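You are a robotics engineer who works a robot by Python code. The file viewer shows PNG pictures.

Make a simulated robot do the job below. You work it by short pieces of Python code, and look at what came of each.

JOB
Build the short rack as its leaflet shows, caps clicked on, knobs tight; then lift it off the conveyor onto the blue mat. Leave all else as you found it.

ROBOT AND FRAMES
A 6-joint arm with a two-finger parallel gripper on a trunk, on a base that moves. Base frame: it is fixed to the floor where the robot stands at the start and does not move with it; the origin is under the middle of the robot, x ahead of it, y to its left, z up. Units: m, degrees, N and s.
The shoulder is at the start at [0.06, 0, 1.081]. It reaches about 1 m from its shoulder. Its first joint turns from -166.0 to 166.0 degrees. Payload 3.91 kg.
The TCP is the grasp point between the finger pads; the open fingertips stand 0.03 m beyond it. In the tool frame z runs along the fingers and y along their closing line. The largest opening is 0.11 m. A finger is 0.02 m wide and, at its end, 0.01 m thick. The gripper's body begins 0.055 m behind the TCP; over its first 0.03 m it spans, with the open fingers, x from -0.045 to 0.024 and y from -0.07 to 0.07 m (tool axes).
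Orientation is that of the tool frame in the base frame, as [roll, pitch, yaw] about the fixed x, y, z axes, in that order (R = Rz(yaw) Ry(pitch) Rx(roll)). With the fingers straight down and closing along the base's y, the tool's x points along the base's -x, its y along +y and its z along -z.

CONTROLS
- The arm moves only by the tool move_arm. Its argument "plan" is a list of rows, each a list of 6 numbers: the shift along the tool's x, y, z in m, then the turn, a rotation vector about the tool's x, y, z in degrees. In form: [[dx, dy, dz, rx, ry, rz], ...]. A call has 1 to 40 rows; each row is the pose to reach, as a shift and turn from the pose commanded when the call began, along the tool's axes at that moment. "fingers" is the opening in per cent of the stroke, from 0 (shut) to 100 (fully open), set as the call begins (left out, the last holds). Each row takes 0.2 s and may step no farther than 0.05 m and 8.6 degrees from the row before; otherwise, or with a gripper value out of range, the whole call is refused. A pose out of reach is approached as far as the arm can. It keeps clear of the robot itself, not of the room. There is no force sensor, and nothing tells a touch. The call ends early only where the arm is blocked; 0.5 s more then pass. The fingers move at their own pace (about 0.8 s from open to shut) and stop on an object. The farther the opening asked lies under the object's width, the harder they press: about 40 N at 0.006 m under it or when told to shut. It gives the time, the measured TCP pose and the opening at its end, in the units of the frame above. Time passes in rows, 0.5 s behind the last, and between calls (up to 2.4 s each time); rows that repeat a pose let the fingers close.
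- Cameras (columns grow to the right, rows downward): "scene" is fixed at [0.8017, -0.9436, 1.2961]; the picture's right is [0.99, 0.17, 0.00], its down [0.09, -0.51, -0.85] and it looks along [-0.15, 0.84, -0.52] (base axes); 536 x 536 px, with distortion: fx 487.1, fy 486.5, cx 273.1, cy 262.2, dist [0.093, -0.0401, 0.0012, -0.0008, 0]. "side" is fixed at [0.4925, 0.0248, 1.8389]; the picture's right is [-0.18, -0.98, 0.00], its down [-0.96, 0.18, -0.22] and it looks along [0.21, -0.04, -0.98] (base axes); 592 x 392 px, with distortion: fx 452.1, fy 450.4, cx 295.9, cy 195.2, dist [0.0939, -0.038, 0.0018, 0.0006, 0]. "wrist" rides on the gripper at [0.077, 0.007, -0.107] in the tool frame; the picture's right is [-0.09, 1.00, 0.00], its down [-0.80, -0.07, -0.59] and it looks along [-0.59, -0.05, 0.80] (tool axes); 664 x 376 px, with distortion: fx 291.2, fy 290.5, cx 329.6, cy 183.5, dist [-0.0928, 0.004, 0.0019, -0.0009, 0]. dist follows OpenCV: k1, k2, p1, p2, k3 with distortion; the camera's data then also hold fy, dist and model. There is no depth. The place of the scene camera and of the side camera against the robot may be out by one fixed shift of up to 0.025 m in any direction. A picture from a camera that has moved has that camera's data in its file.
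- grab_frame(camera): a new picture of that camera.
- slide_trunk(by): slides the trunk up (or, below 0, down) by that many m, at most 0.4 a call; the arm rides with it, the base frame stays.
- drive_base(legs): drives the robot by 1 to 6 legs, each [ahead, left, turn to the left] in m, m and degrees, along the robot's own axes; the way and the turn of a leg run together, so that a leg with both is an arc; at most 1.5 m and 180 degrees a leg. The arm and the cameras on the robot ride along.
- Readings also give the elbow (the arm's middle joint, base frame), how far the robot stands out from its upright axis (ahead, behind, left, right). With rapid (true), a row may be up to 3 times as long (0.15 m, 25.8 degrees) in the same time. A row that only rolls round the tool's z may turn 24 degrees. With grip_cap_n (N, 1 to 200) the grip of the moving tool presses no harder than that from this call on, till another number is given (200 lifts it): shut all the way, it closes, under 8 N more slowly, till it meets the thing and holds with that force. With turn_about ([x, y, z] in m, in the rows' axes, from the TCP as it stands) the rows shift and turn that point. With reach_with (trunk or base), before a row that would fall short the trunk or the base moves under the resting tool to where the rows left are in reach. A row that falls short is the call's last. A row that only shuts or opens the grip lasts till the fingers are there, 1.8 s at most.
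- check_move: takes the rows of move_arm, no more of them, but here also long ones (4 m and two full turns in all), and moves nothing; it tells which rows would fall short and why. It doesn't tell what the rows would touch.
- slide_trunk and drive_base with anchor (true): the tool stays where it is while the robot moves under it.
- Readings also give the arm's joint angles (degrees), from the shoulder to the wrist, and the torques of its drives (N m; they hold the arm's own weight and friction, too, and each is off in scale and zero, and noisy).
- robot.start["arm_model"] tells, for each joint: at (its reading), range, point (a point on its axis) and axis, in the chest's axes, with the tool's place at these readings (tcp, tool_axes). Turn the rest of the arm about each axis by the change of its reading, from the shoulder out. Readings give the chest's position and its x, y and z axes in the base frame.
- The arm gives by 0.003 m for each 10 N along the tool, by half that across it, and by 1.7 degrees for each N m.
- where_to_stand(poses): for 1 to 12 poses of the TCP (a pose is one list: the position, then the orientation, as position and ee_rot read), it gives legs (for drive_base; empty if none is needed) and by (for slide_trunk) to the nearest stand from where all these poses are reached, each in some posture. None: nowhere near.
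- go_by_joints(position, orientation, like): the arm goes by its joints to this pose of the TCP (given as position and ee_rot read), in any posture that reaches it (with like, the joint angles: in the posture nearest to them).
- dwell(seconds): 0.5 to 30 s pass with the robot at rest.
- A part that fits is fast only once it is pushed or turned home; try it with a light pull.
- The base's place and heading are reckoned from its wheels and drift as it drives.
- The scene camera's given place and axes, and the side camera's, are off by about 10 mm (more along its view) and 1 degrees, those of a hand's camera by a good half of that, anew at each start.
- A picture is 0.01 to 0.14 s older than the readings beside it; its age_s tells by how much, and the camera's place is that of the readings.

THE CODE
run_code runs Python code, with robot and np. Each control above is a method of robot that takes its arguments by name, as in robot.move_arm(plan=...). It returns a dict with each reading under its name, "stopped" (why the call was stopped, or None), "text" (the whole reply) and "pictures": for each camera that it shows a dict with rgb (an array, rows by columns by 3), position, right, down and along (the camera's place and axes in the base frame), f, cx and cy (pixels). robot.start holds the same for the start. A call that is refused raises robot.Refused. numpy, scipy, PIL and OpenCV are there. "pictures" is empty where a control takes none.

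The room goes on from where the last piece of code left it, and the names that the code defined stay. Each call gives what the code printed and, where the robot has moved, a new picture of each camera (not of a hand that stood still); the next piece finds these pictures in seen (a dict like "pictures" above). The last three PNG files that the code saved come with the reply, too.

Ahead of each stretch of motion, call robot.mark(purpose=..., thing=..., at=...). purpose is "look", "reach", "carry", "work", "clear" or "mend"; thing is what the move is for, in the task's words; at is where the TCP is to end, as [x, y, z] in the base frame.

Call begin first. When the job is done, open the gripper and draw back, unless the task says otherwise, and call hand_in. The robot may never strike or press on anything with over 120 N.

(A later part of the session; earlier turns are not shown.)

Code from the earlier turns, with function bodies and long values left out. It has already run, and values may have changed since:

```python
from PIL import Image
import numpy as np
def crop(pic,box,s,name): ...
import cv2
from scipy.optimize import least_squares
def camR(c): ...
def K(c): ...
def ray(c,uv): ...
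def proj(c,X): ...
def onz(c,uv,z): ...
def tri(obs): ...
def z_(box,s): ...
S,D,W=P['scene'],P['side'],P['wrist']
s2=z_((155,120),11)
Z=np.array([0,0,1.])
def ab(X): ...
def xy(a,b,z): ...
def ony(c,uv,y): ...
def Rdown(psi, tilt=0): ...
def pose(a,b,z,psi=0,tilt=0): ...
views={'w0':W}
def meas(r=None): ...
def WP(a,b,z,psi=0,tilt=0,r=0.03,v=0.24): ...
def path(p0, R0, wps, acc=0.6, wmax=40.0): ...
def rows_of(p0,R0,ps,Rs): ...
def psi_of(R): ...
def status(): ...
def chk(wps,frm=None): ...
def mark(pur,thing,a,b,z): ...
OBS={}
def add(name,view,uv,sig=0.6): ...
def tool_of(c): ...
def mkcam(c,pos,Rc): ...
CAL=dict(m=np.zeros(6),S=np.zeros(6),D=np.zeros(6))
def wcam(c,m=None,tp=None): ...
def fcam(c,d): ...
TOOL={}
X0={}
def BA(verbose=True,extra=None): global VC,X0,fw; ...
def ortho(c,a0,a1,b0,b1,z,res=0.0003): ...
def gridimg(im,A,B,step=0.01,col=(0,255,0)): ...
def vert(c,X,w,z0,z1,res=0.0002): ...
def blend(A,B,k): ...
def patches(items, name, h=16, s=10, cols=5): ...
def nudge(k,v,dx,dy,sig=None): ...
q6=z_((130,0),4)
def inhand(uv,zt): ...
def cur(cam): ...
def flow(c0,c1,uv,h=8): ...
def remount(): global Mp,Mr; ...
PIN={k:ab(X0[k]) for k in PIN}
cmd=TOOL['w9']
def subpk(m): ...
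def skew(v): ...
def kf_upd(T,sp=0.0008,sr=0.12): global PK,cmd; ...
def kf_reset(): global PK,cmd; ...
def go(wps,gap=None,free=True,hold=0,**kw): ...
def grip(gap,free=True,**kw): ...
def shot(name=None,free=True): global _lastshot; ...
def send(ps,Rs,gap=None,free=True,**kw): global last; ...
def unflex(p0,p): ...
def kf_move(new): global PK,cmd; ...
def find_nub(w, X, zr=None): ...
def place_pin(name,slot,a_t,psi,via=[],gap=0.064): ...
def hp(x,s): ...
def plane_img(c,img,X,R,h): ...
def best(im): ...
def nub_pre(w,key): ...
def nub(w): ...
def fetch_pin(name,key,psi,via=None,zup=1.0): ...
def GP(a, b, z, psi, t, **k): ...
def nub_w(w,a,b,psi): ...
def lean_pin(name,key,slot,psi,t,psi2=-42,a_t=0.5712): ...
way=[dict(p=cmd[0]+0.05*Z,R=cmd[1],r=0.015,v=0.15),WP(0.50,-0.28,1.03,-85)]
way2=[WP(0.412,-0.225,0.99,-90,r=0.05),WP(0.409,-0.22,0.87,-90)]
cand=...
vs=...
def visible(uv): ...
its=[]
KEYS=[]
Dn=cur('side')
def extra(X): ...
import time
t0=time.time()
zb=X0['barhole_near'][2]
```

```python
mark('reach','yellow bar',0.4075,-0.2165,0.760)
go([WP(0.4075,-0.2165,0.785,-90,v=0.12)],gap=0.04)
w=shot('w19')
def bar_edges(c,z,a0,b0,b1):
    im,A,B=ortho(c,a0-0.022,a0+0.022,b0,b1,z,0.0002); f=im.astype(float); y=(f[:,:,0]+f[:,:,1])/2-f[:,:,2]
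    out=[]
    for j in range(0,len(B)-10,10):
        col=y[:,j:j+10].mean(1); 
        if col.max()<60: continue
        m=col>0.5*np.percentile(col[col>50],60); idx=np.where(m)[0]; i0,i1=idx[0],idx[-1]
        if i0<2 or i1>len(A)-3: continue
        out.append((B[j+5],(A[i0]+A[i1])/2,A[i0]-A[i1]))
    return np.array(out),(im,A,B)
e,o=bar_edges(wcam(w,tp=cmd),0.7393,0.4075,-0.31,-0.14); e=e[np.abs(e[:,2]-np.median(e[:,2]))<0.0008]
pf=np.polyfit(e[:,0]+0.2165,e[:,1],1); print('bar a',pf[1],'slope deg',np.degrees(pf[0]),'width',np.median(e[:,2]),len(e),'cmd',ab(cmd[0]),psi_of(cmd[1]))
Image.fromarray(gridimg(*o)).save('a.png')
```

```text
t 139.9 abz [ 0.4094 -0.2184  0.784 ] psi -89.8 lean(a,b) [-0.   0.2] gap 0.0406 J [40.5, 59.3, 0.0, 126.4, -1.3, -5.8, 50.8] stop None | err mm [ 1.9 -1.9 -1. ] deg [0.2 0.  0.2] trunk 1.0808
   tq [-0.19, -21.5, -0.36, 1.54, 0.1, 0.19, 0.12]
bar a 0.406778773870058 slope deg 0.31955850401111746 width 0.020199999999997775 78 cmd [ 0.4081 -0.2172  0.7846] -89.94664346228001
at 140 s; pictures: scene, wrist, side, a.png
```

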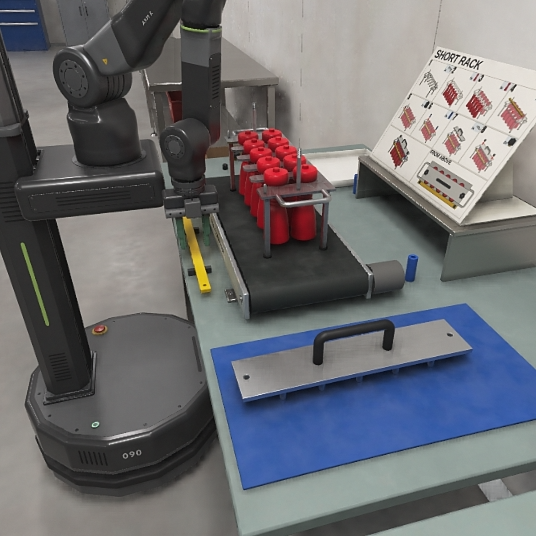

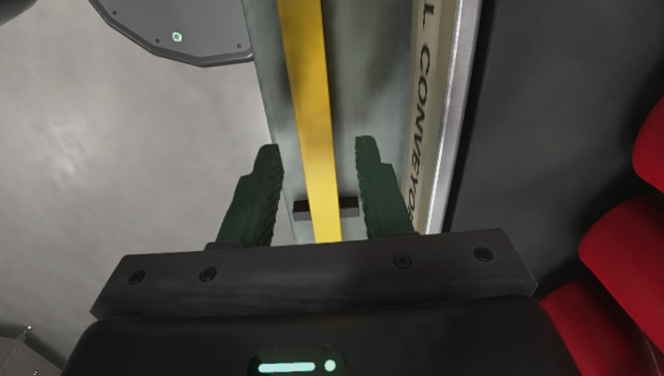

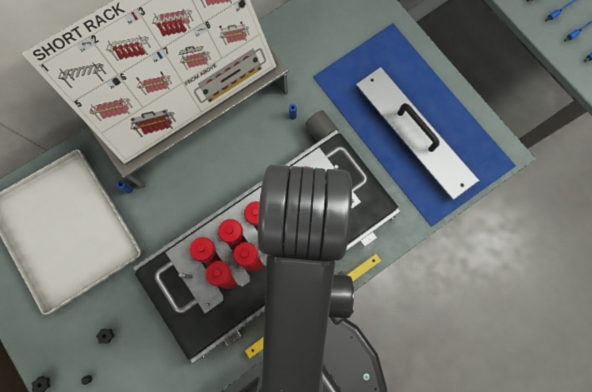

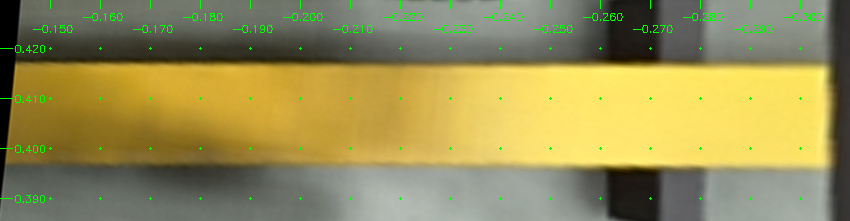

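```python
mark('reach','yellow bar',0.4068,-0.2165,0.760)
go([WP(0.4068,-0.2165,0.760,-90.15,v=0.08)])
shot('w20')
grip(0.0135)
w=shot('w21',free=False)
Tg=cmd
barN=Tg[1].inv().apply(X0['barhole_near']-Tg[0]); print('hole N in tool',barN)
mark('carry','yellow bar',0.534,-0.2195,0.985)
go([WP(0.412,-0.217,0.90,-90.15,r=0.04,v=0.18),WP(0.45,-0.218,0.995,-90.15,r=0.04,v=0.18),WP(0.534,-0.2195,0.99,-90.15,r=0.01,v=0.15),WP(0.534,-0.2195,0.979,-90.15,v=0.05)])
w=shot('w22')
Dn=cur('side'); Sn=cur('scene')
Image.fromarray(gridimg(*ortho(Dn,0.50,0.58,-0.40,0.02,0.958,0.00025))).save('a.png')
crop(Sn,(220,120,320,220),12,'b.png'); crop(w,(130,0,530,260),3,'c.png')
```

```text
t 140.8 abz [ 0.4071 -0.2168  0.7618] psi -90.3 lean(a,b) [0.  0.2] gap 0.0406 J [40.4, 64.0, 0.0, 125.3, -0.9, -9.2, 51.0] stop None | err mm [ 0.3 -0.3  1.8] deg [ 0.2  -0.   -0.15] trunk 1.0808
   tq [-0.1, -21.7, -0.2, 2.43, 0.22, 0.01, 0.2]
t 141.5 abz [ 0.4086 -0.2166  0.7605] psi -90.2 lean(a,b) [-0.1  0. ] gap 0.0194 J [40.1, 64.0, 0.0, 125.0, 0.7, -9.0, 49.7] stop None | err mm [ 1.7 -0.1  0.1] deg [-0.07  0.1  -0.01] trunk 1.0808
   tq [0.09, -21.65, -0.51, 2.93, 0.26, 0.01, 0.13]
hole N in tool [-0.1474  0.0006  0.0211]
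t 144.1 abz [ 0.5336 -0.2201  0.9789] psi -90.4 lean(a,b) [-0.2  0. ] gap 0.019 J [27.4, 26.9, 0.0, 111.7, -0.1, 41.5, 63.1] stop None | err mm [-0.4 -0.6 -0.1] deg [ 0.    0.2  -0.25] trunk 1.0808
   tq [0.61, -17.24, -0.49, -4.9, -0.45, -0.01, 0.13]
at 144 s; pictures: scene, wrist, side, a.png, b.png, c.png
```

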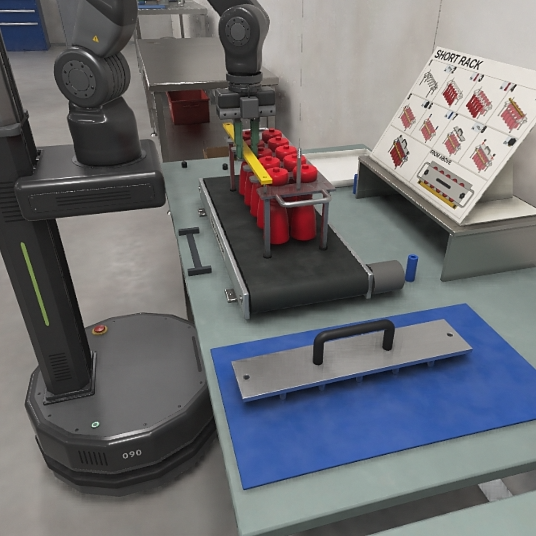

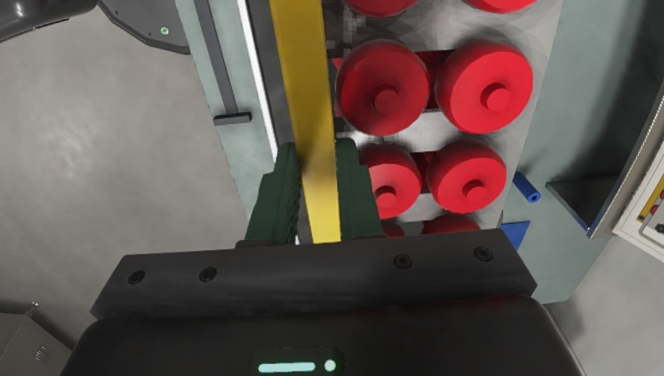

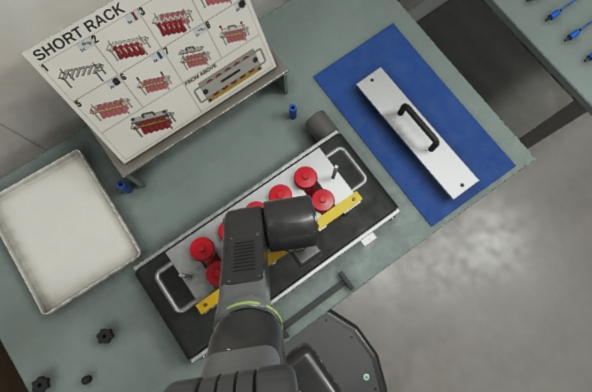

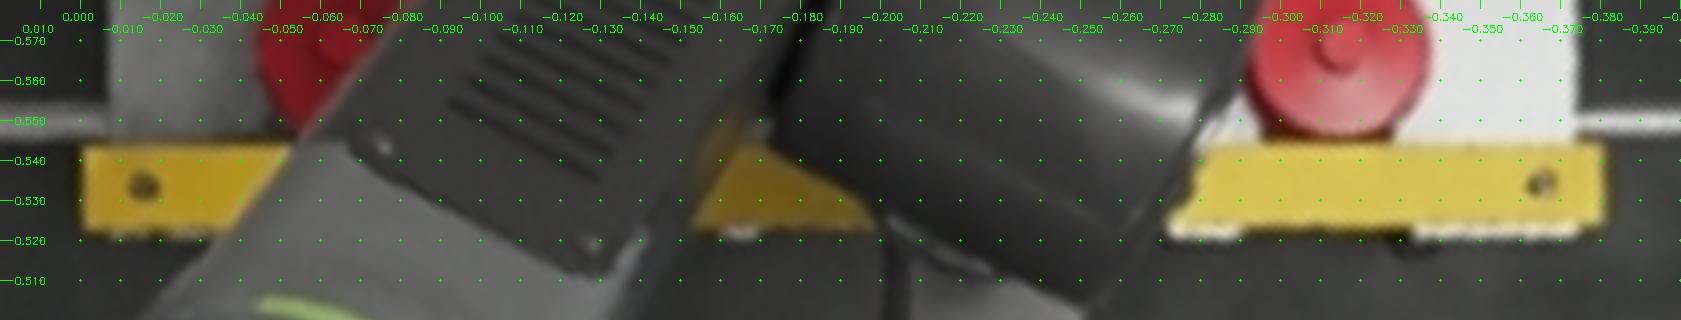

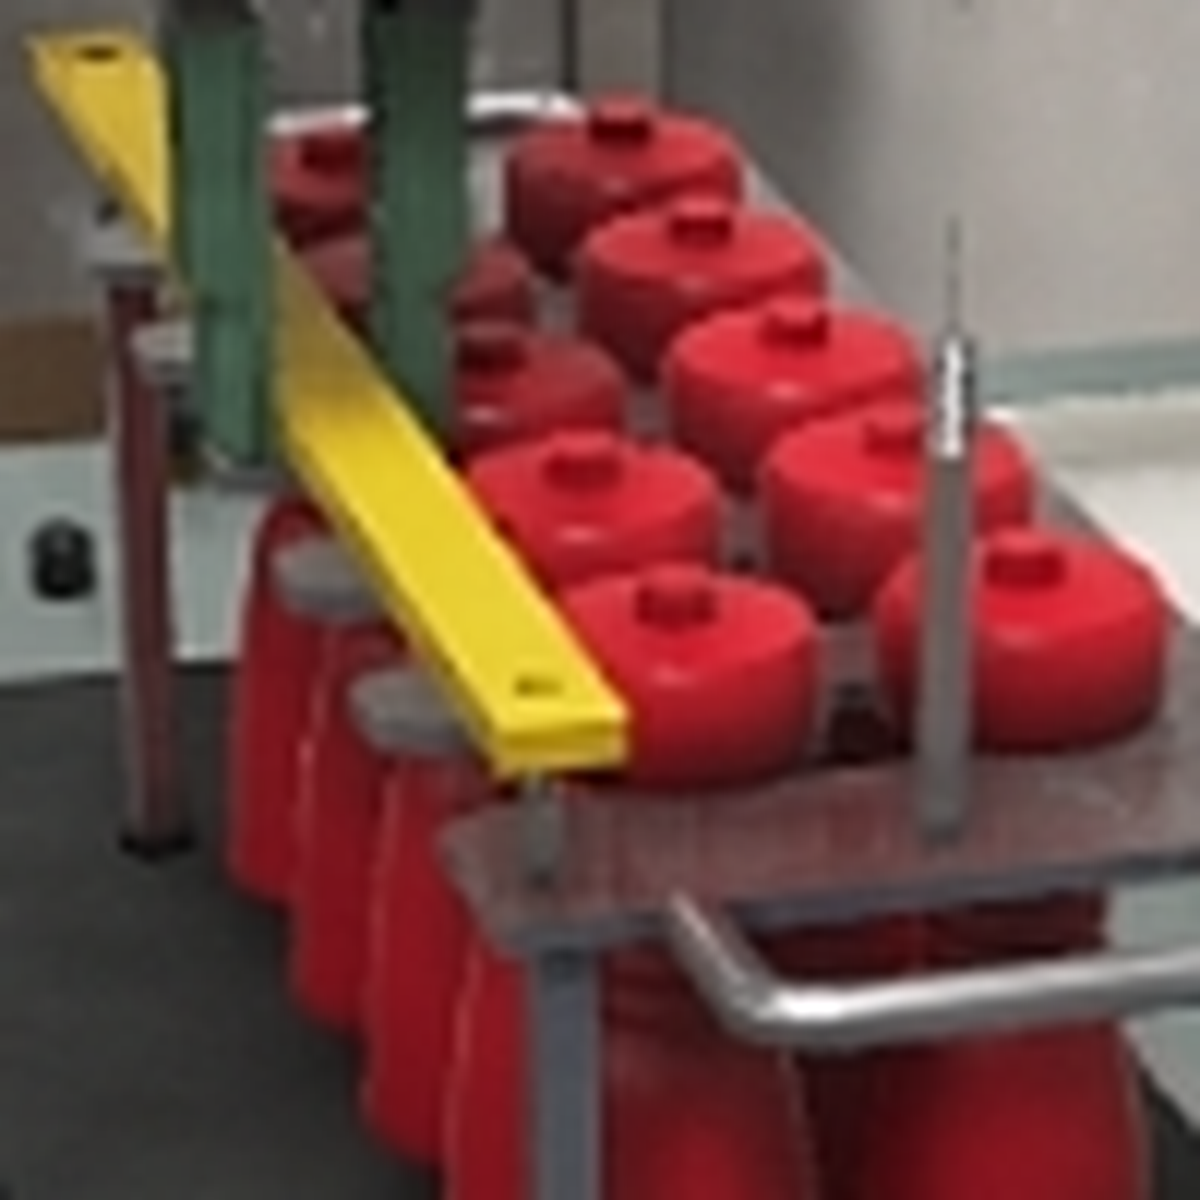

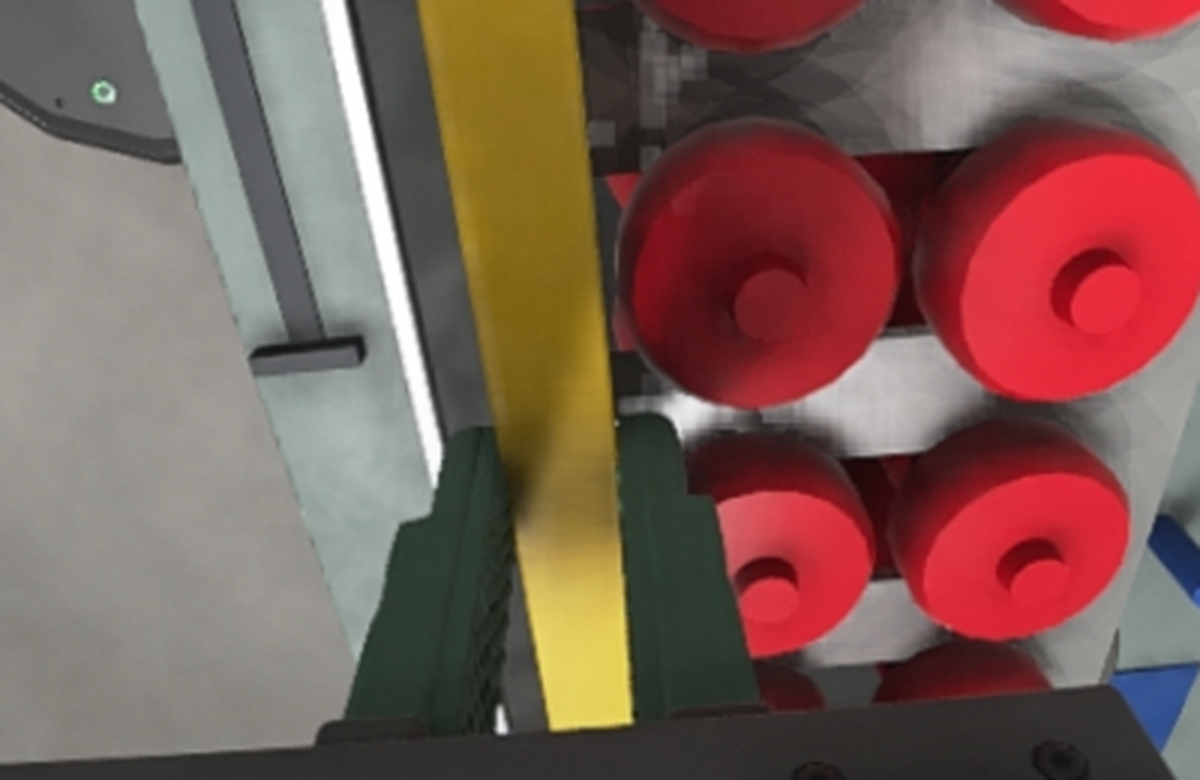

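```python
def avgcam(cam,n=6):
    L=[cur(cam) for _ in range(n)]; c=dict(L[0]); c['rgb']=np.mean([l['rgb'] for l in L],0).round().astype(np.uint8); return c
def edge(c,z,axis,pos,lo,hi,chan=None,w=0.006):
    # sub-pixel place of an edge near a=pos (axis 'a') or b=pos (axis 'b'), averaged over lo..hi
    if axis=='a': im,A,B=ortho(c,pos-w,pos+w,lo,hi,z,0.0001); t=A; f=im.astype(float).mean(1)
    else: im,A,B=ortho(c,lo,hi,pos-w,pos+w,z,0.0001); t=B; f=im.astype(float).mean(0)
    y=f.mean(1) if chan is None else f@np.array(chan,float)
    g=np.abs(np.gradient(cv2.GaussianBlur(y.reshape(-1,1),(0,0),3).ravel())); i=g.argmax(); m=(g>0.4*g[i])&(np.abs(np.arange(len(g))-i)<25)
    return (t*g)[m].sum()/g[m].sum()
Dn=avgcam('side'); Sn=avgcam('scene'); D0=fcam(D,CAL['D']); S0=fcam(S,CAL['S'])
print('rack D0: left',edge(D0,0.925,'b',-0.0016,0.528,0.545),'right',edge(D0,0.925,'b',-0.382,0.528,0.545),'frontF',edge(D0,0.925,'a',0.524,-0.035,-0.006),'frontN',edge(D0,0.925,'a',0.524,-0.378,-0.345))
print('rack now: left',edge(Dn,0.925,'b',-0.0016,0.565,0.63),'right',edge(Dn,0.925,'b',-0.382,0.565,0.63),'| D0',edge(D0,0.925,'b',-0.0016,0.565,0.63),edge(D0,0.925,'b',-0.382,0.565,0.63))
Y=[.5,.5,-1]
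for zz in (0.958,):
    print('bar ends',edge(Dn,zz,'b',-0.001,0.528,0.54,Y),edge(Dn,zz,'b',-0.381,0.528,0.54,Y))
    print('bar F',edge(Dn,zz,'a',0.523,-0.033,-0.005,Y),edge(Dn,zz,'a',0.543,-0.033,-0.005,Y),'bar N',edge(Dn,zz,'a',0.524,-0.376,-0.34,Y),edge(Dn,zz,'a',0.544,-0.376,-0.34,Y))
q=z_((220,120),12)
for n,us,ab_,pin in (('N',q(538,686),(0.5342,-0.3655),'pinN'),('F',q(97,52),(0.5333,-0.016),'pinF')):
    X,e=tri([(Sn,us),(Dn,proj(Dn,xy(*ab_,0.958))[0])]); print(n,ab(X),e,'pin',ab(X0[pin]))
c=wcam(views['w22'],tp=cmd); print('cmd',ab(cmd[0]),psi_of(cmd[1]))
e,o=bar_edges(c,0.958,0.534,-0.275,-0.15); e=e[np.abs(e[:,2]-np.median(e[:,2]))<0.001]; pf=np.polyfit(e[:,0]+0.2195,e[:,1],1); print('wrist bar a',pf[1],np.degrees(pf[0]),np.median(e[:,2]),len(e))
print('back edge',edge(c,0.925,'a',0.6695,-0.17,-0.15),edge(c,0.925,'a',0.6695,-0.33,-0.31))
print('slot edges',[round(edge(c,0.925,'b',b,0.612,0.622,w=0.003),4) for b in (-0.1735,-0.2365,-0.2995)])
Image.fromarray(gridimg(*ortho(c,0.50,0.69,-0.34,-0.13,0.925,0.0002))).save('a.png')
```

```text
rack D0: left -0.0011572303779576556 right -0.3819567860211134 frontF 0.5233603662888003 frontN 0.5235486770007646
rack now: left -0.001035382646882429 right -0.3818889709964673 | D0 -0.0010074077818988734 -0.3818031695228631
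bar ends -0.0005240030372132728 -0.38108512627775865
bar F 0.522911599647669 0.5433953308120812 bar N 0.5240123305518027 0.5439212459781695
N [ 0.5345 -0.3659  0.9565] [array([-0.1,  0. ]), array([-0. , -0.1])] pin [ 0.534  -0.3669  0.9438]
F [ 0.5334 -0.0159  0.9575] [array([-0.,  0.]), array([-0., -0.])] pin [ 0.5337 -0.0165  0.9437]
cmd [ 0.5333 -0.2191  0.9789] -90.20382970405117
wrist bar a 0.5329084400191327 0.4886341684144459 0.01979999999999782 55
back edge 0.6691883975222163 0.6694355481537289
slot edges [np.float64(-0.1719), np.float64(-0.2352), np.float64(-0.2986)]
at 144 s; pictures: a.png
```

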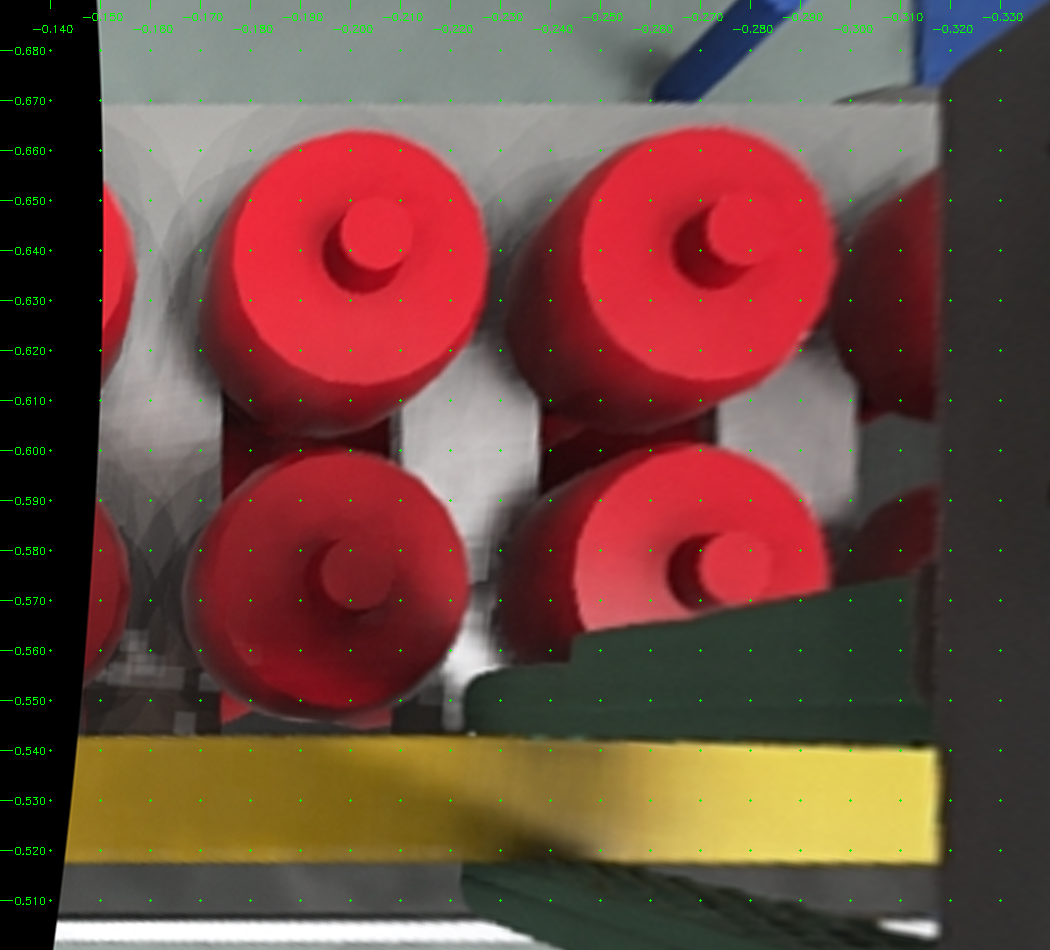

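```python
a,b,z=ab(cmd[0]); ps=psi_of(cmd[1]); a-=0.0001; b-=0.0007
mark('carry','yellow bar',a,b,0.958)
go([WP(a,b,0.976,ps,r=0.001,v=0.03),WP(a,b,0.966,ps,v=0.03)],free=False)
Sn=avgcam('scene',3); crop(Sn,(220,120,320,220),10,'b.png')
Dn=avgcam('side',3); Image.fromarray(gridimg(*ortho(Dn,0.50,0.58,-0.40,0.02,0.945,0.00025))).save('a.png')
```

```text
t 145.0 abz [ 0.5344 -0.2204  0.9663] psi -90.4 lean(a,b) [-0.2  0. ] gap 0.019 J [27.5, 28.6, 0.0, 112.1, -0.2, 39.4, 63.1] stop None | err mm [ 1.2 -0.6  0.3] deg [ 0.   0.2 -0.2] trunk 1.0808
   tq [0.36, -18.42, -0.71, -4.91, -0.58, 0.03, 0.08]
at 145 s; pictures: scene, wrist, side, b.png, a.png
```

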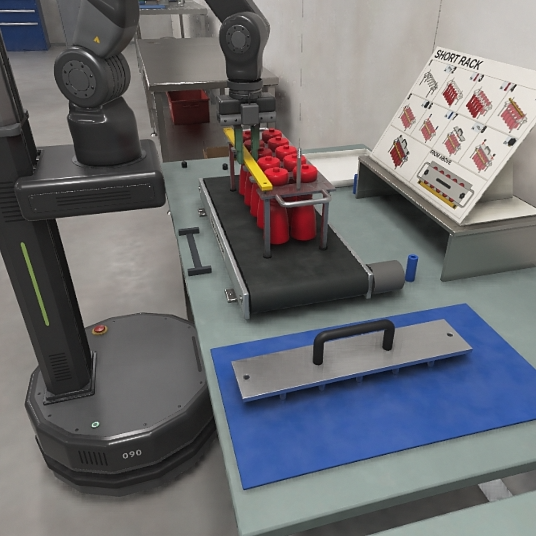

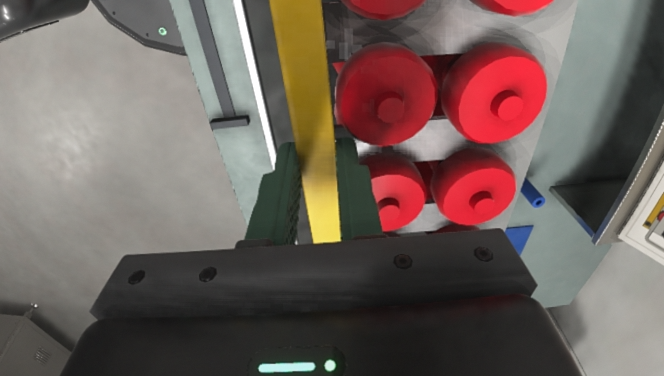

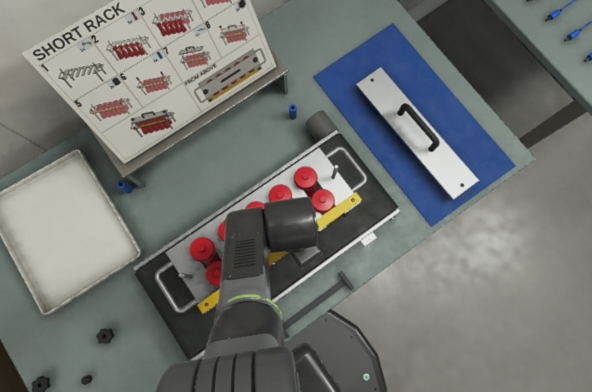

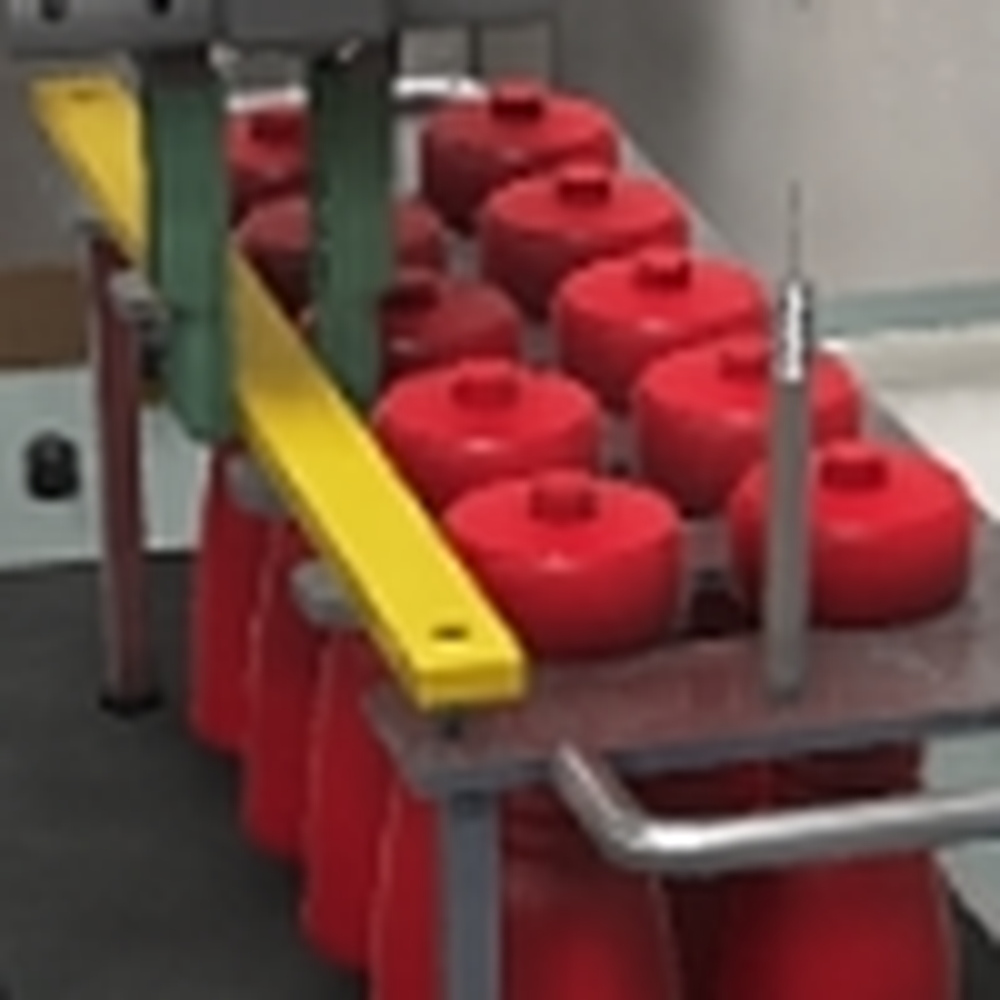

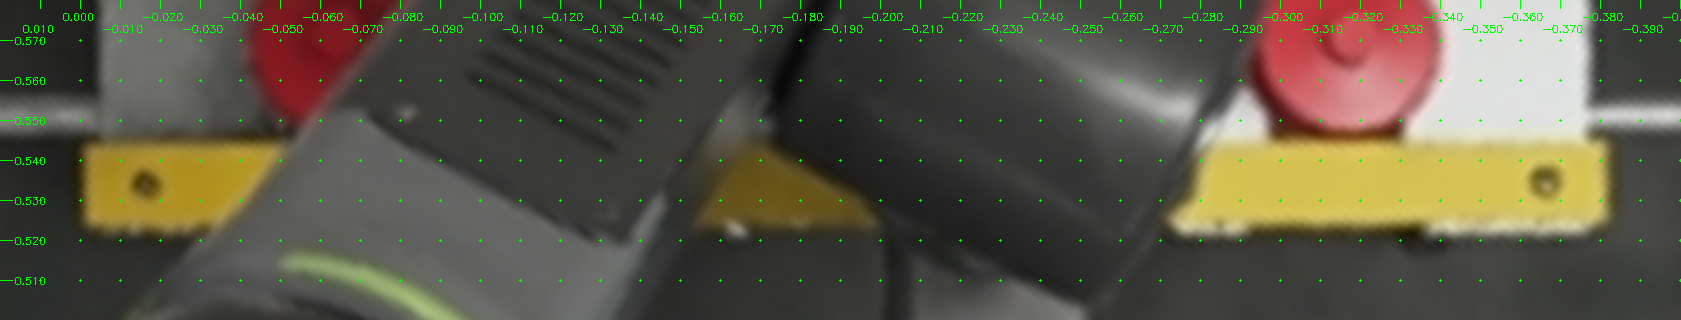

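```python
a,b,z=ab(cmd[0]); ps=psi_of(cmd[1]); a-=0.0005
go([WP(a,b,0.9575,ps,v=0.03)],free=False)
mark('clear','yellow bar',a,b,1.0)
grip(0.0255)
shot('w23')
ca,cb,_=ab(X0['cap1'])
mark('reach','first black cap',ca,cb,0.752)
go([WP(a,b,1.005,ps,r=0.015,v=0.12),WP(0.52,0.10,1.0,-35,r=0.08),WP(ca,cb,0.84,0,r=0.04),WP(ca,cb,0.785,0,v=0.12)])
w=shot('w24')
Sn=avgcam('scene',3); crop(Sn,(220,120,320,220),10,'b.png'); crop(w,(130,0,530,260),4,'c.png')
Dn=avgcam('side',3); Image.fromarray(gridimg(*ortho(Dn,0.50,0.68,-0.40,0.02,0.933,0.0003))).save('a.png')
```

```text
t 145.7 abz [ 0.534  -0.22    0.9574] psi -90.4 lean(a,b) [-0.1  0. ] gap 0.019 J [27.5, 29.7, 0.0, 112.7, -0.2, 37.6, 63.1] stop None | err mm [ 1.3 -0.2 -0.1] deg [ 0.   0.1 -0.2] trunk 1.0808
   tq [0.31, -17.57, -0.42, -4.7, -0.41, 0.36, 0.11]
t 146.7 abz [ 0.5338 -0.2193  0.9569] psi -90.4 lean(a,b) [-0.1  0. ] gap 0.0249 J [27.4, 29.8, 0.0, 112.7, -0.2, 37.5, 63.2] stop None | err mm [ 1.   0.5 -0.6] deg [ 0.   0.1 -0.2] trunk 1.0808
   tq [0.13, -17.15, -0.49, -4.74, -0.47, 0.18, 0.06]
t 151.3 abz [0.574  0.3208 0.7838] psi 0.1 lean(a,b) [-0.1 -0.2] gap 0.0249 J [-53.0, 59.9, 0.0, 96.0, -0.3, 24.2, 53.4] stop None | err mm [-1.6 -2.  -1.2] deg [-0.2  0.1  0.1] trunk 1.0812
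   tq [0.19, -27.54, -0.64, -2.56, -0.28, 0.0, 0.09]
at 151 s; pictures: scene, wrist, side, b.png, c.png, a.png
```

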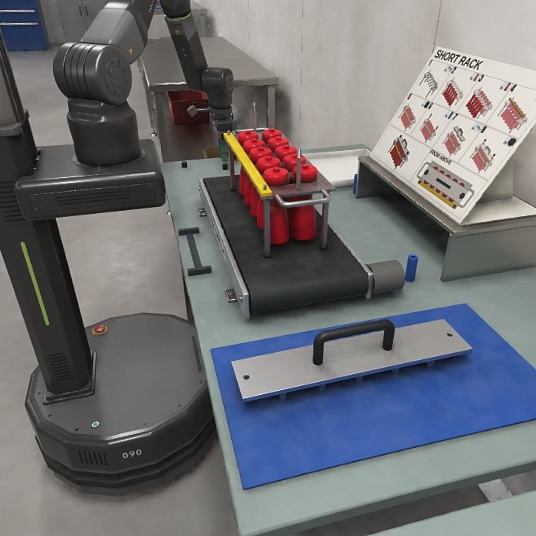

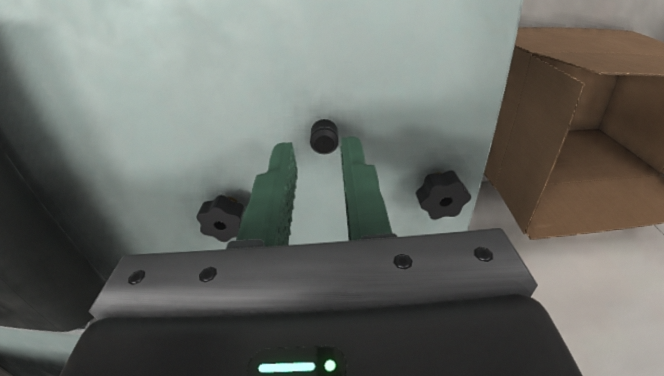

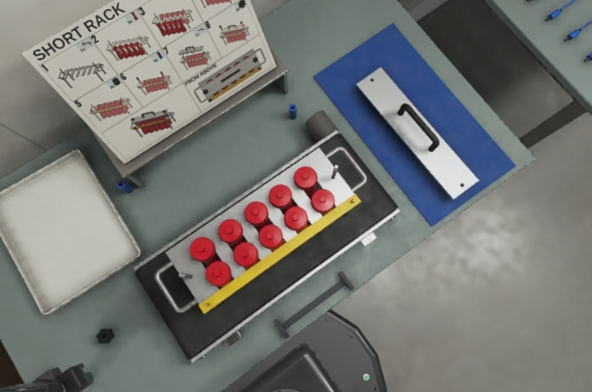

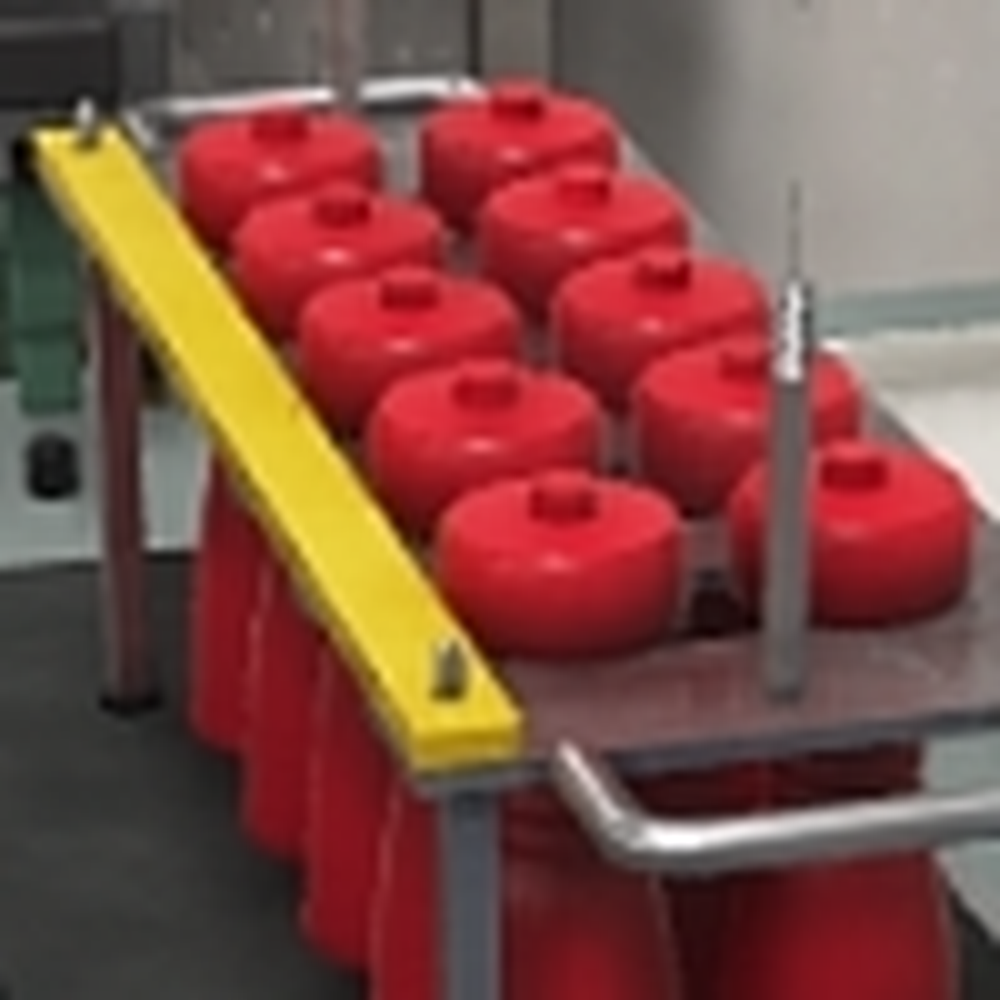

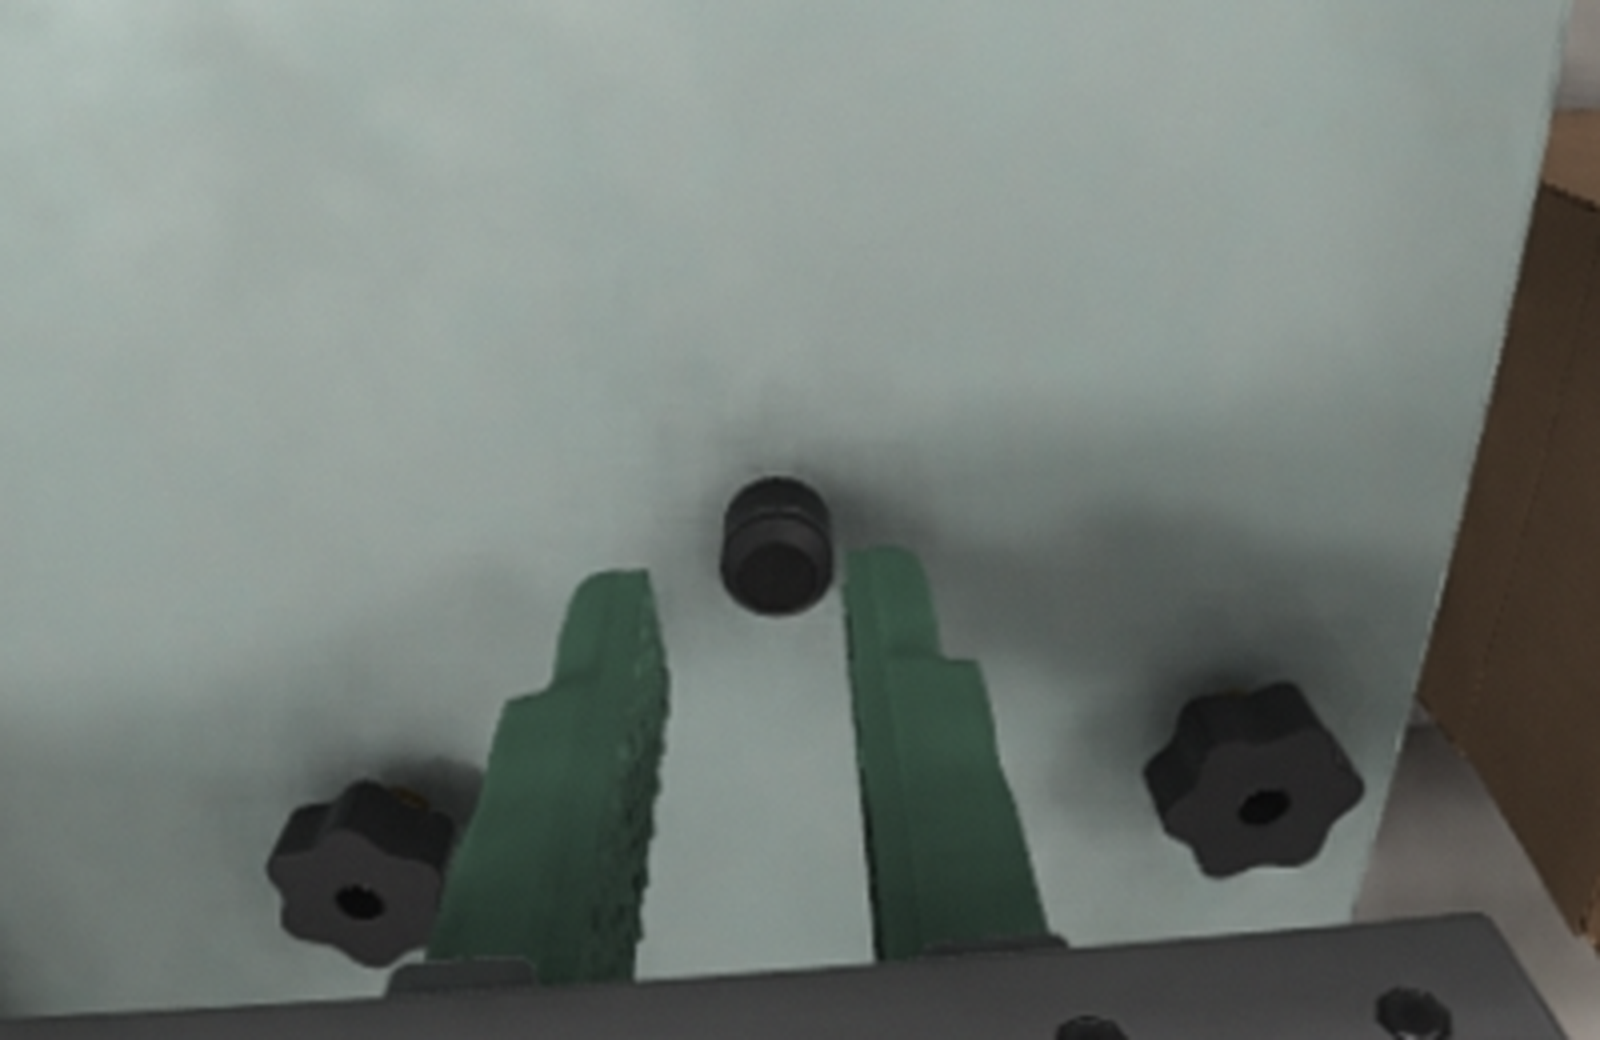

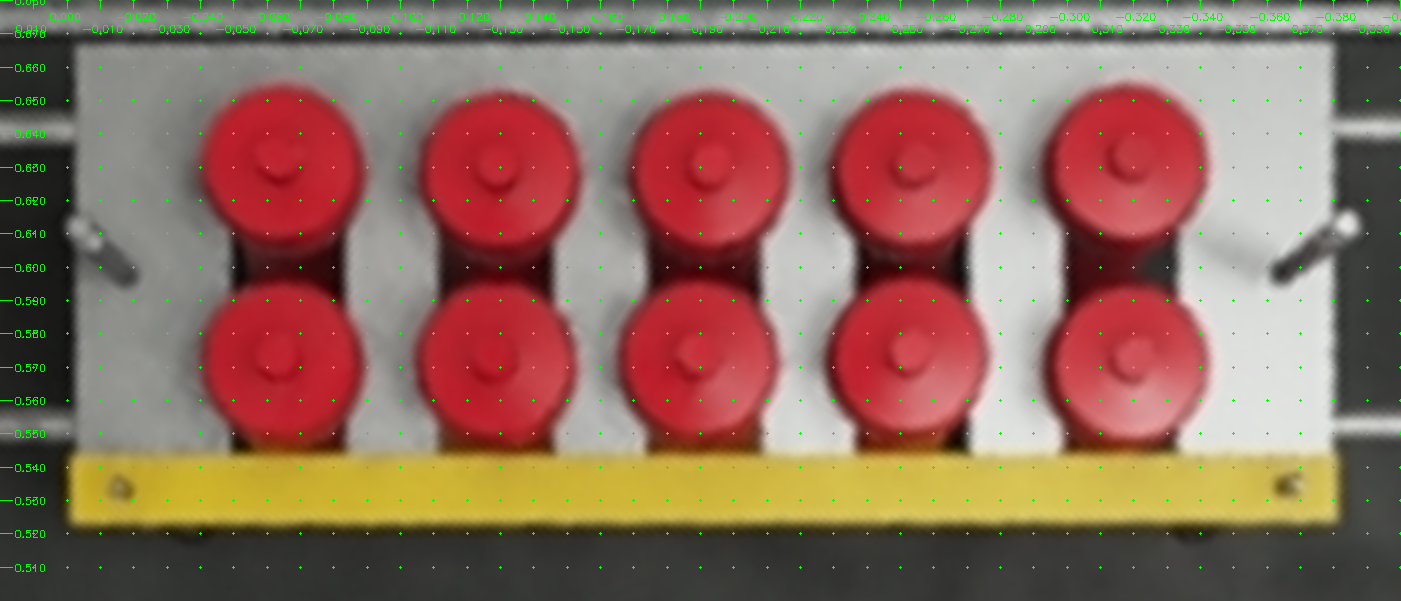

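```python
add('cap1','w24',q6(777,577));add('k1','w24',q6(360,902));add('k2','w24',q6(1265,806))
add('cap2','S',s2(323,460),0.8)
BA(False,extra)
for k in ('cap1','k1','k2','pinF','pinN','rodtopF','rodtopN','barhole_near','spacerF','mat1'): print(k,ab(X0[k]),{v[:6]:round(float(np.linalg.norm(proj(VC[v],X0[k])[0]-o[0])),1) for v,o in OBS[k].items()})
def circ(X,r,R=None,n=60):
    t=np.linspace(0,2*np.pi,n); L=np.stack([r*np.cos(t),r*np.sin(t),0*t],1); return X+(L if R is None else R.apply(L))
def overlay(c,curves,center,h=30,s=14,gain=True):
    g=(np.arange(2*h*s)-h*s+0.5)/s; mx,my=np.meshgrid((center[0]+g).astype(np.float32),(center[1]+g).astype(np.float32))
    t=cv2.remap(c['rgb'],mx,my,cv2.INTER_CUBIC).astype(float)
    t=np.ascontiguousarray((255*(np.clip(t/np.percentile(t,99.5),0,1))**(0.6 if gain else 1)).astype(np.uint8))
    for i,P_ in enumerate(curves):
        uv=(proj(c,P_)-center)*s+h*s-0.5
        for p in uv: cv2.circle(t,(int(round(p[0])),int(round(p[1]))),1,[(0,255,0),(255,0,255),(0,255,255),(255,128,0)][i%4],-1)
    return t
c=VC['w24']; Xc=X0['cap1']; ce=proj(c,Xc-0.007*Z)[0]
t1=overlay(c,[circ(Xc,0.006),circ(Xc-0.003*Z,0.0085),circ(Xc-0.015*Z,0.0085)],ce,25,16)
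c=VC['w13']; t2=overlay(c,[circ(Xc,0.006),circ(Xc-0.003*Z,0.0085),circ(Xc-0.015*Z,0.0085)],proj(c,Xc-0.007*Z)[0],20,20)
Image.fromarray(np.hstack([t1,t2])).save('a.png')
print('cap2',ab(onz(VC['S'],s2(323,460),Xc[2])),ab(onz(VC['S'],s2(773,485),Xc[2])))
print(ab(cmd[0]),ab(onz(wcam(w,tp=cmd),q6(777,577),Xc[2])))
```

```text
cost 50.634026118365604 276 mount [ 5.2867  4.0917 -1.568 ] [-1.0108 -0.26    0.0845] sd [0.3788 0.3009 0.8135] [0.0662 0.0921 0.0762] fing [-0.0685 -0.0007]
S [-0.0028  0.0109 -0.0065] [-0.2893  0.1946 -0.0461] D [-0.0206  0.016  -0.0018] [ 0.0258 -0.1558  0.211 ] g [ 0.0005 -0.001   0.0042]
cap1 [0.5769 0.3238 0.7335] {'S': 0.4, 'D': 0.6, 'w1': 1.0, 'w13': 0.4, 'mo_six': 0.5, 'w24': 0.9}
k1 [0.6327 0.2418 0.7415] {'D': 0.2, 'w1': 0.8, 'w13': 0.4, 'mo_six': 0.4, 'w24': 0.5}
k2 [0.6252 0.4038 0.7421] {'D': 0.4, 'w24': 0.2}
pinF [ 0.5338 -0.0163  0.9439] {'S': 0.1, 'D': 0.7, 'w6': 0.2, 'w13': 0.3, 'mo_sev': 0.1}
pinN [ 0.5338 -0.3667  0.9439] {'S': 0.3, 'D': 0.6, 'w1': 0.4, 'w2': 0.3, 'w12': 0.1, 'w15': 0.2, 'w16': 0.3, 'w17': 0.1}
rodtopF [ 0.5994 -0.0163  1.0047] {'S': 0.3, 'D': 0.3, 'w1': 0.1, 'w2': 0.2, 'w6': 0.2, 'w7': 0.1}
rodtopN [ 0.5994 -0.3666  1.0047] {'S': 0.6, 'D': 0.2, 'w1': 0.4, 'w2': 0.4}
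barhole_near [ 0.4072 -0.3635  0.7395] {'S': 0.4, 'D': 0.2, 'w0': 0.4, 'w2': 0.5, 'w6': 0.4, 'mo_six': 0.3, 'w11': 0.2, 'w12': 0.1, 'w14': 0.2, 'w15': 0.2, 'mo_sev': 0.2, 'mo_nin': 0.3, 'w17': 0.1, 'w18': 0.3}
spacerF [0.9067 0.0258 0.774 ] {'D': 0.4, 'w2': 0.4, 'w3': 0.7, 'w4': 0.4, 'w6': 0.2, 'w11': 0.1, 'w14': 0.2, 'mo_sev': 0.1, 'pk_p8': 0.3}
mat1 [ 0.391  -0.5347  0.7205] {'S': 0.1, 'D': 0.7, 'w0': 0.6, 'w2': 0.3}
cap2 [0.4523 0.3832 0.7335] [0.5774 0.3272 0.7335]
[0.5735 0.3215 0.7839] [0.5784 0.3244 0.7335]
at 151 s; pictures: a.png
```

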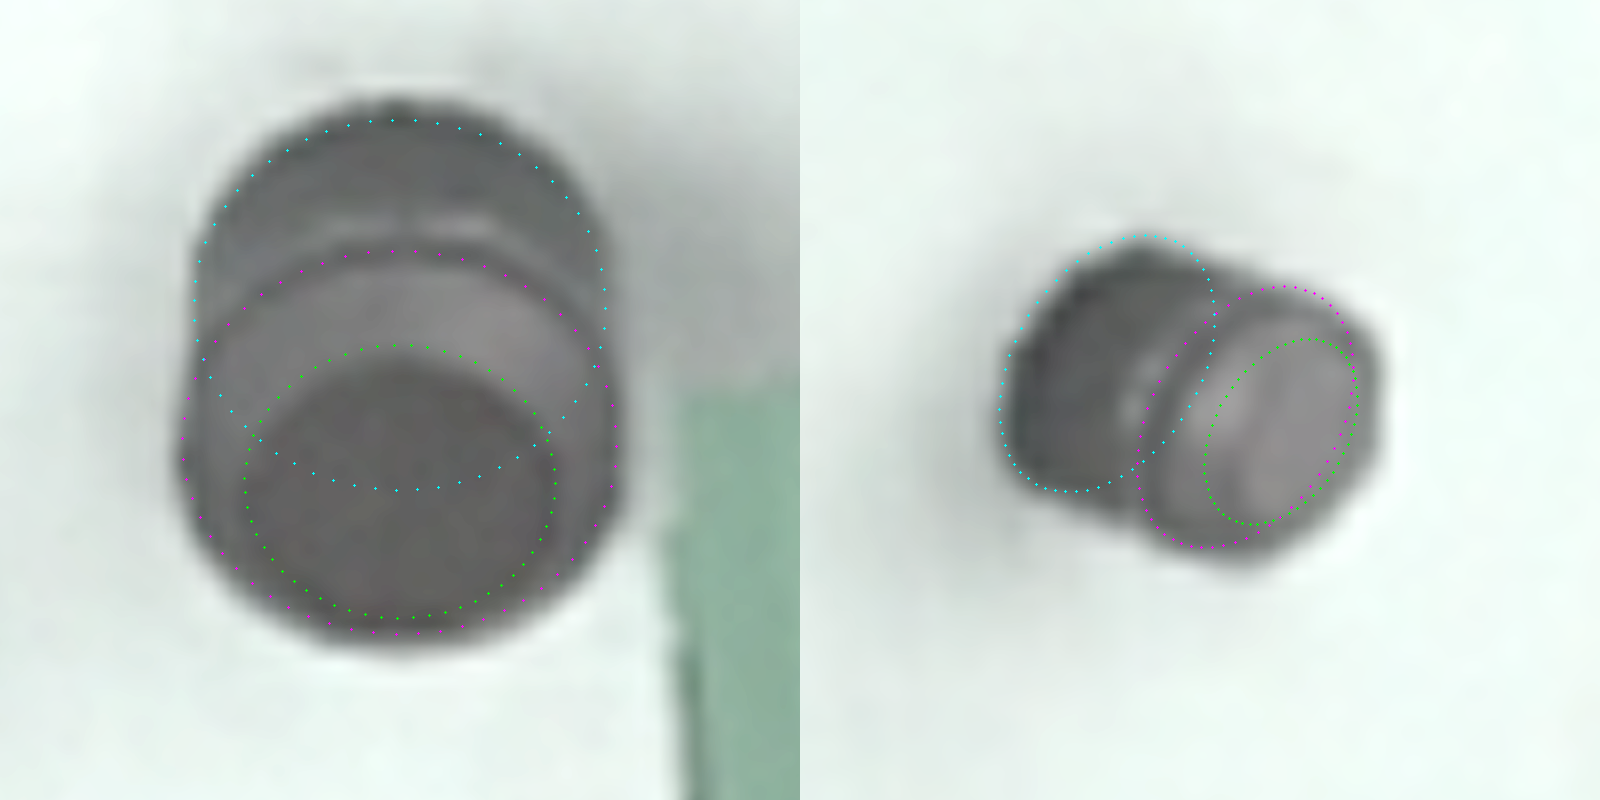

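```python
from scipy.spatial import ConvexHull
def sil(c,center,h=24,s=8,frac=0.5):
    g=(np.arange(2*h*s)-h*s+0.5)/s; mx,my=np.meshgrid((center[0]+g).astype(np.float32),(center[1]+g).astype(np.float32))
    t=cv2.remap(c['rgb'],mx,my,cv2.INTER_CUBIC).astype(float)[:,:,0]
    fg=np.median(t[h*s-3*s:h*s+3*s,h*s-3*s:h*s+3*s]); bg=np.percentile(t,70)
    m=(t<fg+(bg-fg)*frac).astype(np.uint8); cs,_=cv2.findContours(m,cv2.RETR_EXTERNAL,cv2.CHAIN_APPROX_NONE)
    cc=[q for q in cs if cv2.pointPolygonTest(q,(h*s,h*s),False)>0][0][::6,0]
    return (cc+0.5-h*s)/s+center
def hulldist(c,curves,P2):
    uv=proj(c,np.vstack(curves)); E=ConvexHull(uv).equations; return (P2@E[:,:2].T+E[:,2]).max(1)
SIL={v:sil(VC[v],proj(VC[v],Xc-0.007*Z)[0],22 if v=='w24' else 16) for v in ('w24','w13','mo_sixth red pin')}
def capcurves(X,r,hs,R=None):
    up=Z if R is None else R.apply([0,0,-1.]); return [circ(X,r,R),circ(X+hs*up,r,R)]
f=lambda x:np.concatenate([hulldist(VC[v],capcurves(x[:3],x[3],x[4]),P2) for v,P2 in SIL.items()])
s=least_squares(f,np.r_[Xc-0.015*Z,0.009,0.015],loss='soft_l1',f_scale=0.3,x_scale=0.001); print(ab(s.x[:3]),s.x[3:],np.std(s.fun),np.median(np.abs(s.fun)))
cx=s.x
c=wcam(w,tp=cmd)
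s2_=least_squares(lambda x:hulldist(c,capcurves(np.r_[x,cx[2]],cx[3],cx[4]),SIL['w24']),cx[:2],loss='soft_l1',f_scale=0.3,x_scale=0.001); print('by current pose',ab(np.r_[s2_.x,cx[2]]))
print('pose diffs',ab(VC['w24']['position']-c['position']))
```

```text
[0.5772 0.3244 0.7177] [0.0093 0.0132] 0.8709106071582479 0.27718396154263303
by current pose [0.5778 0.3249 0.7177]
pose diffs [-0.0007 -0.0005 -0.0003]
at 151 s; pictures: none, as the robot has not moved
```

```python
ca,cb=0.5777,0.3248
mark('reach','first black cap',ca,cb,0.7515)
go([WP(ca,cb,0.772,0,r=0.005,v=0.08),WP(ca,cb,0.7515,0,v=0.08)],gap=0.034)
shot('w25')
grip(0.011)
shot('w26',free=False)
Tg=cmd
pa,pb,_=ab(X0['pinF'])
mark('carry','first black cap',pa,pb,0.985)
go([WP(ca,cb,0.86,0,r=0.07),WP(0.545,0.10,1.0,0,r=0.06),WP(pa,pb,1.0,0,r=0.012),WP(pa,pb,0.987,0,v=0.06)])
w=shot('w27')
Image.fromarray(np.hstack([overlay(wcam(views[v],tp=TOOL[v]),[],(320,155),50,6) for v in ('w25','w26','w27')])).save('a.png')
```

```text
t 152.3 abz [0.5772 0.3232 0.7519] psi 0.1 lean(a,b) [-0.2 -0.3] gap 0.0341 J [-52.8, 64.6, 0.0, 93.6, -0.3, 22.0, 53.2] stop None | err mm [-0.5 -1.6  0.4] deg [-0.3  0.2  0.1] trunk 1.0812
   tq [-0.16, -28.66, -0.87, -2.36, -0.38, -0.03, 0.16]
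t 153.1 abz [0.5774 0.3227 0.7523] psi 0.0 lean(a,b) [-0.   0.1] gap 0.0171 J [-52.6, 64.5, 0.0, 93.8, 0.2, 21.5, 52.6] stop None | err mm [-0.1 -1.6  0.9] deg [ 0.19 -0.06 -0.02] trunk 1.0812
   tq [0.22, -27.97, -0.62, -2.51, -0.33, 0.12, 0.14]
t 156.9 abz [ 0.5349 -0.0166  0.9877] psi 0.1 lean(a,b) [0.2 0. ] gap 0.0167 J [-9.7, 18.4, 0.0, 122.9, 0.0, 38.4, 9.8] stop None | err mm [ 1.1 -0.2  0.7] deg [ 0.  -0.2  0.1] trunk 1.0814
   tq [0.47, -10.79, -0.33, -4.81, -0.42, -0.03, 0.08]
at 157 s; pictures: scene, wrist, side, a.png
```

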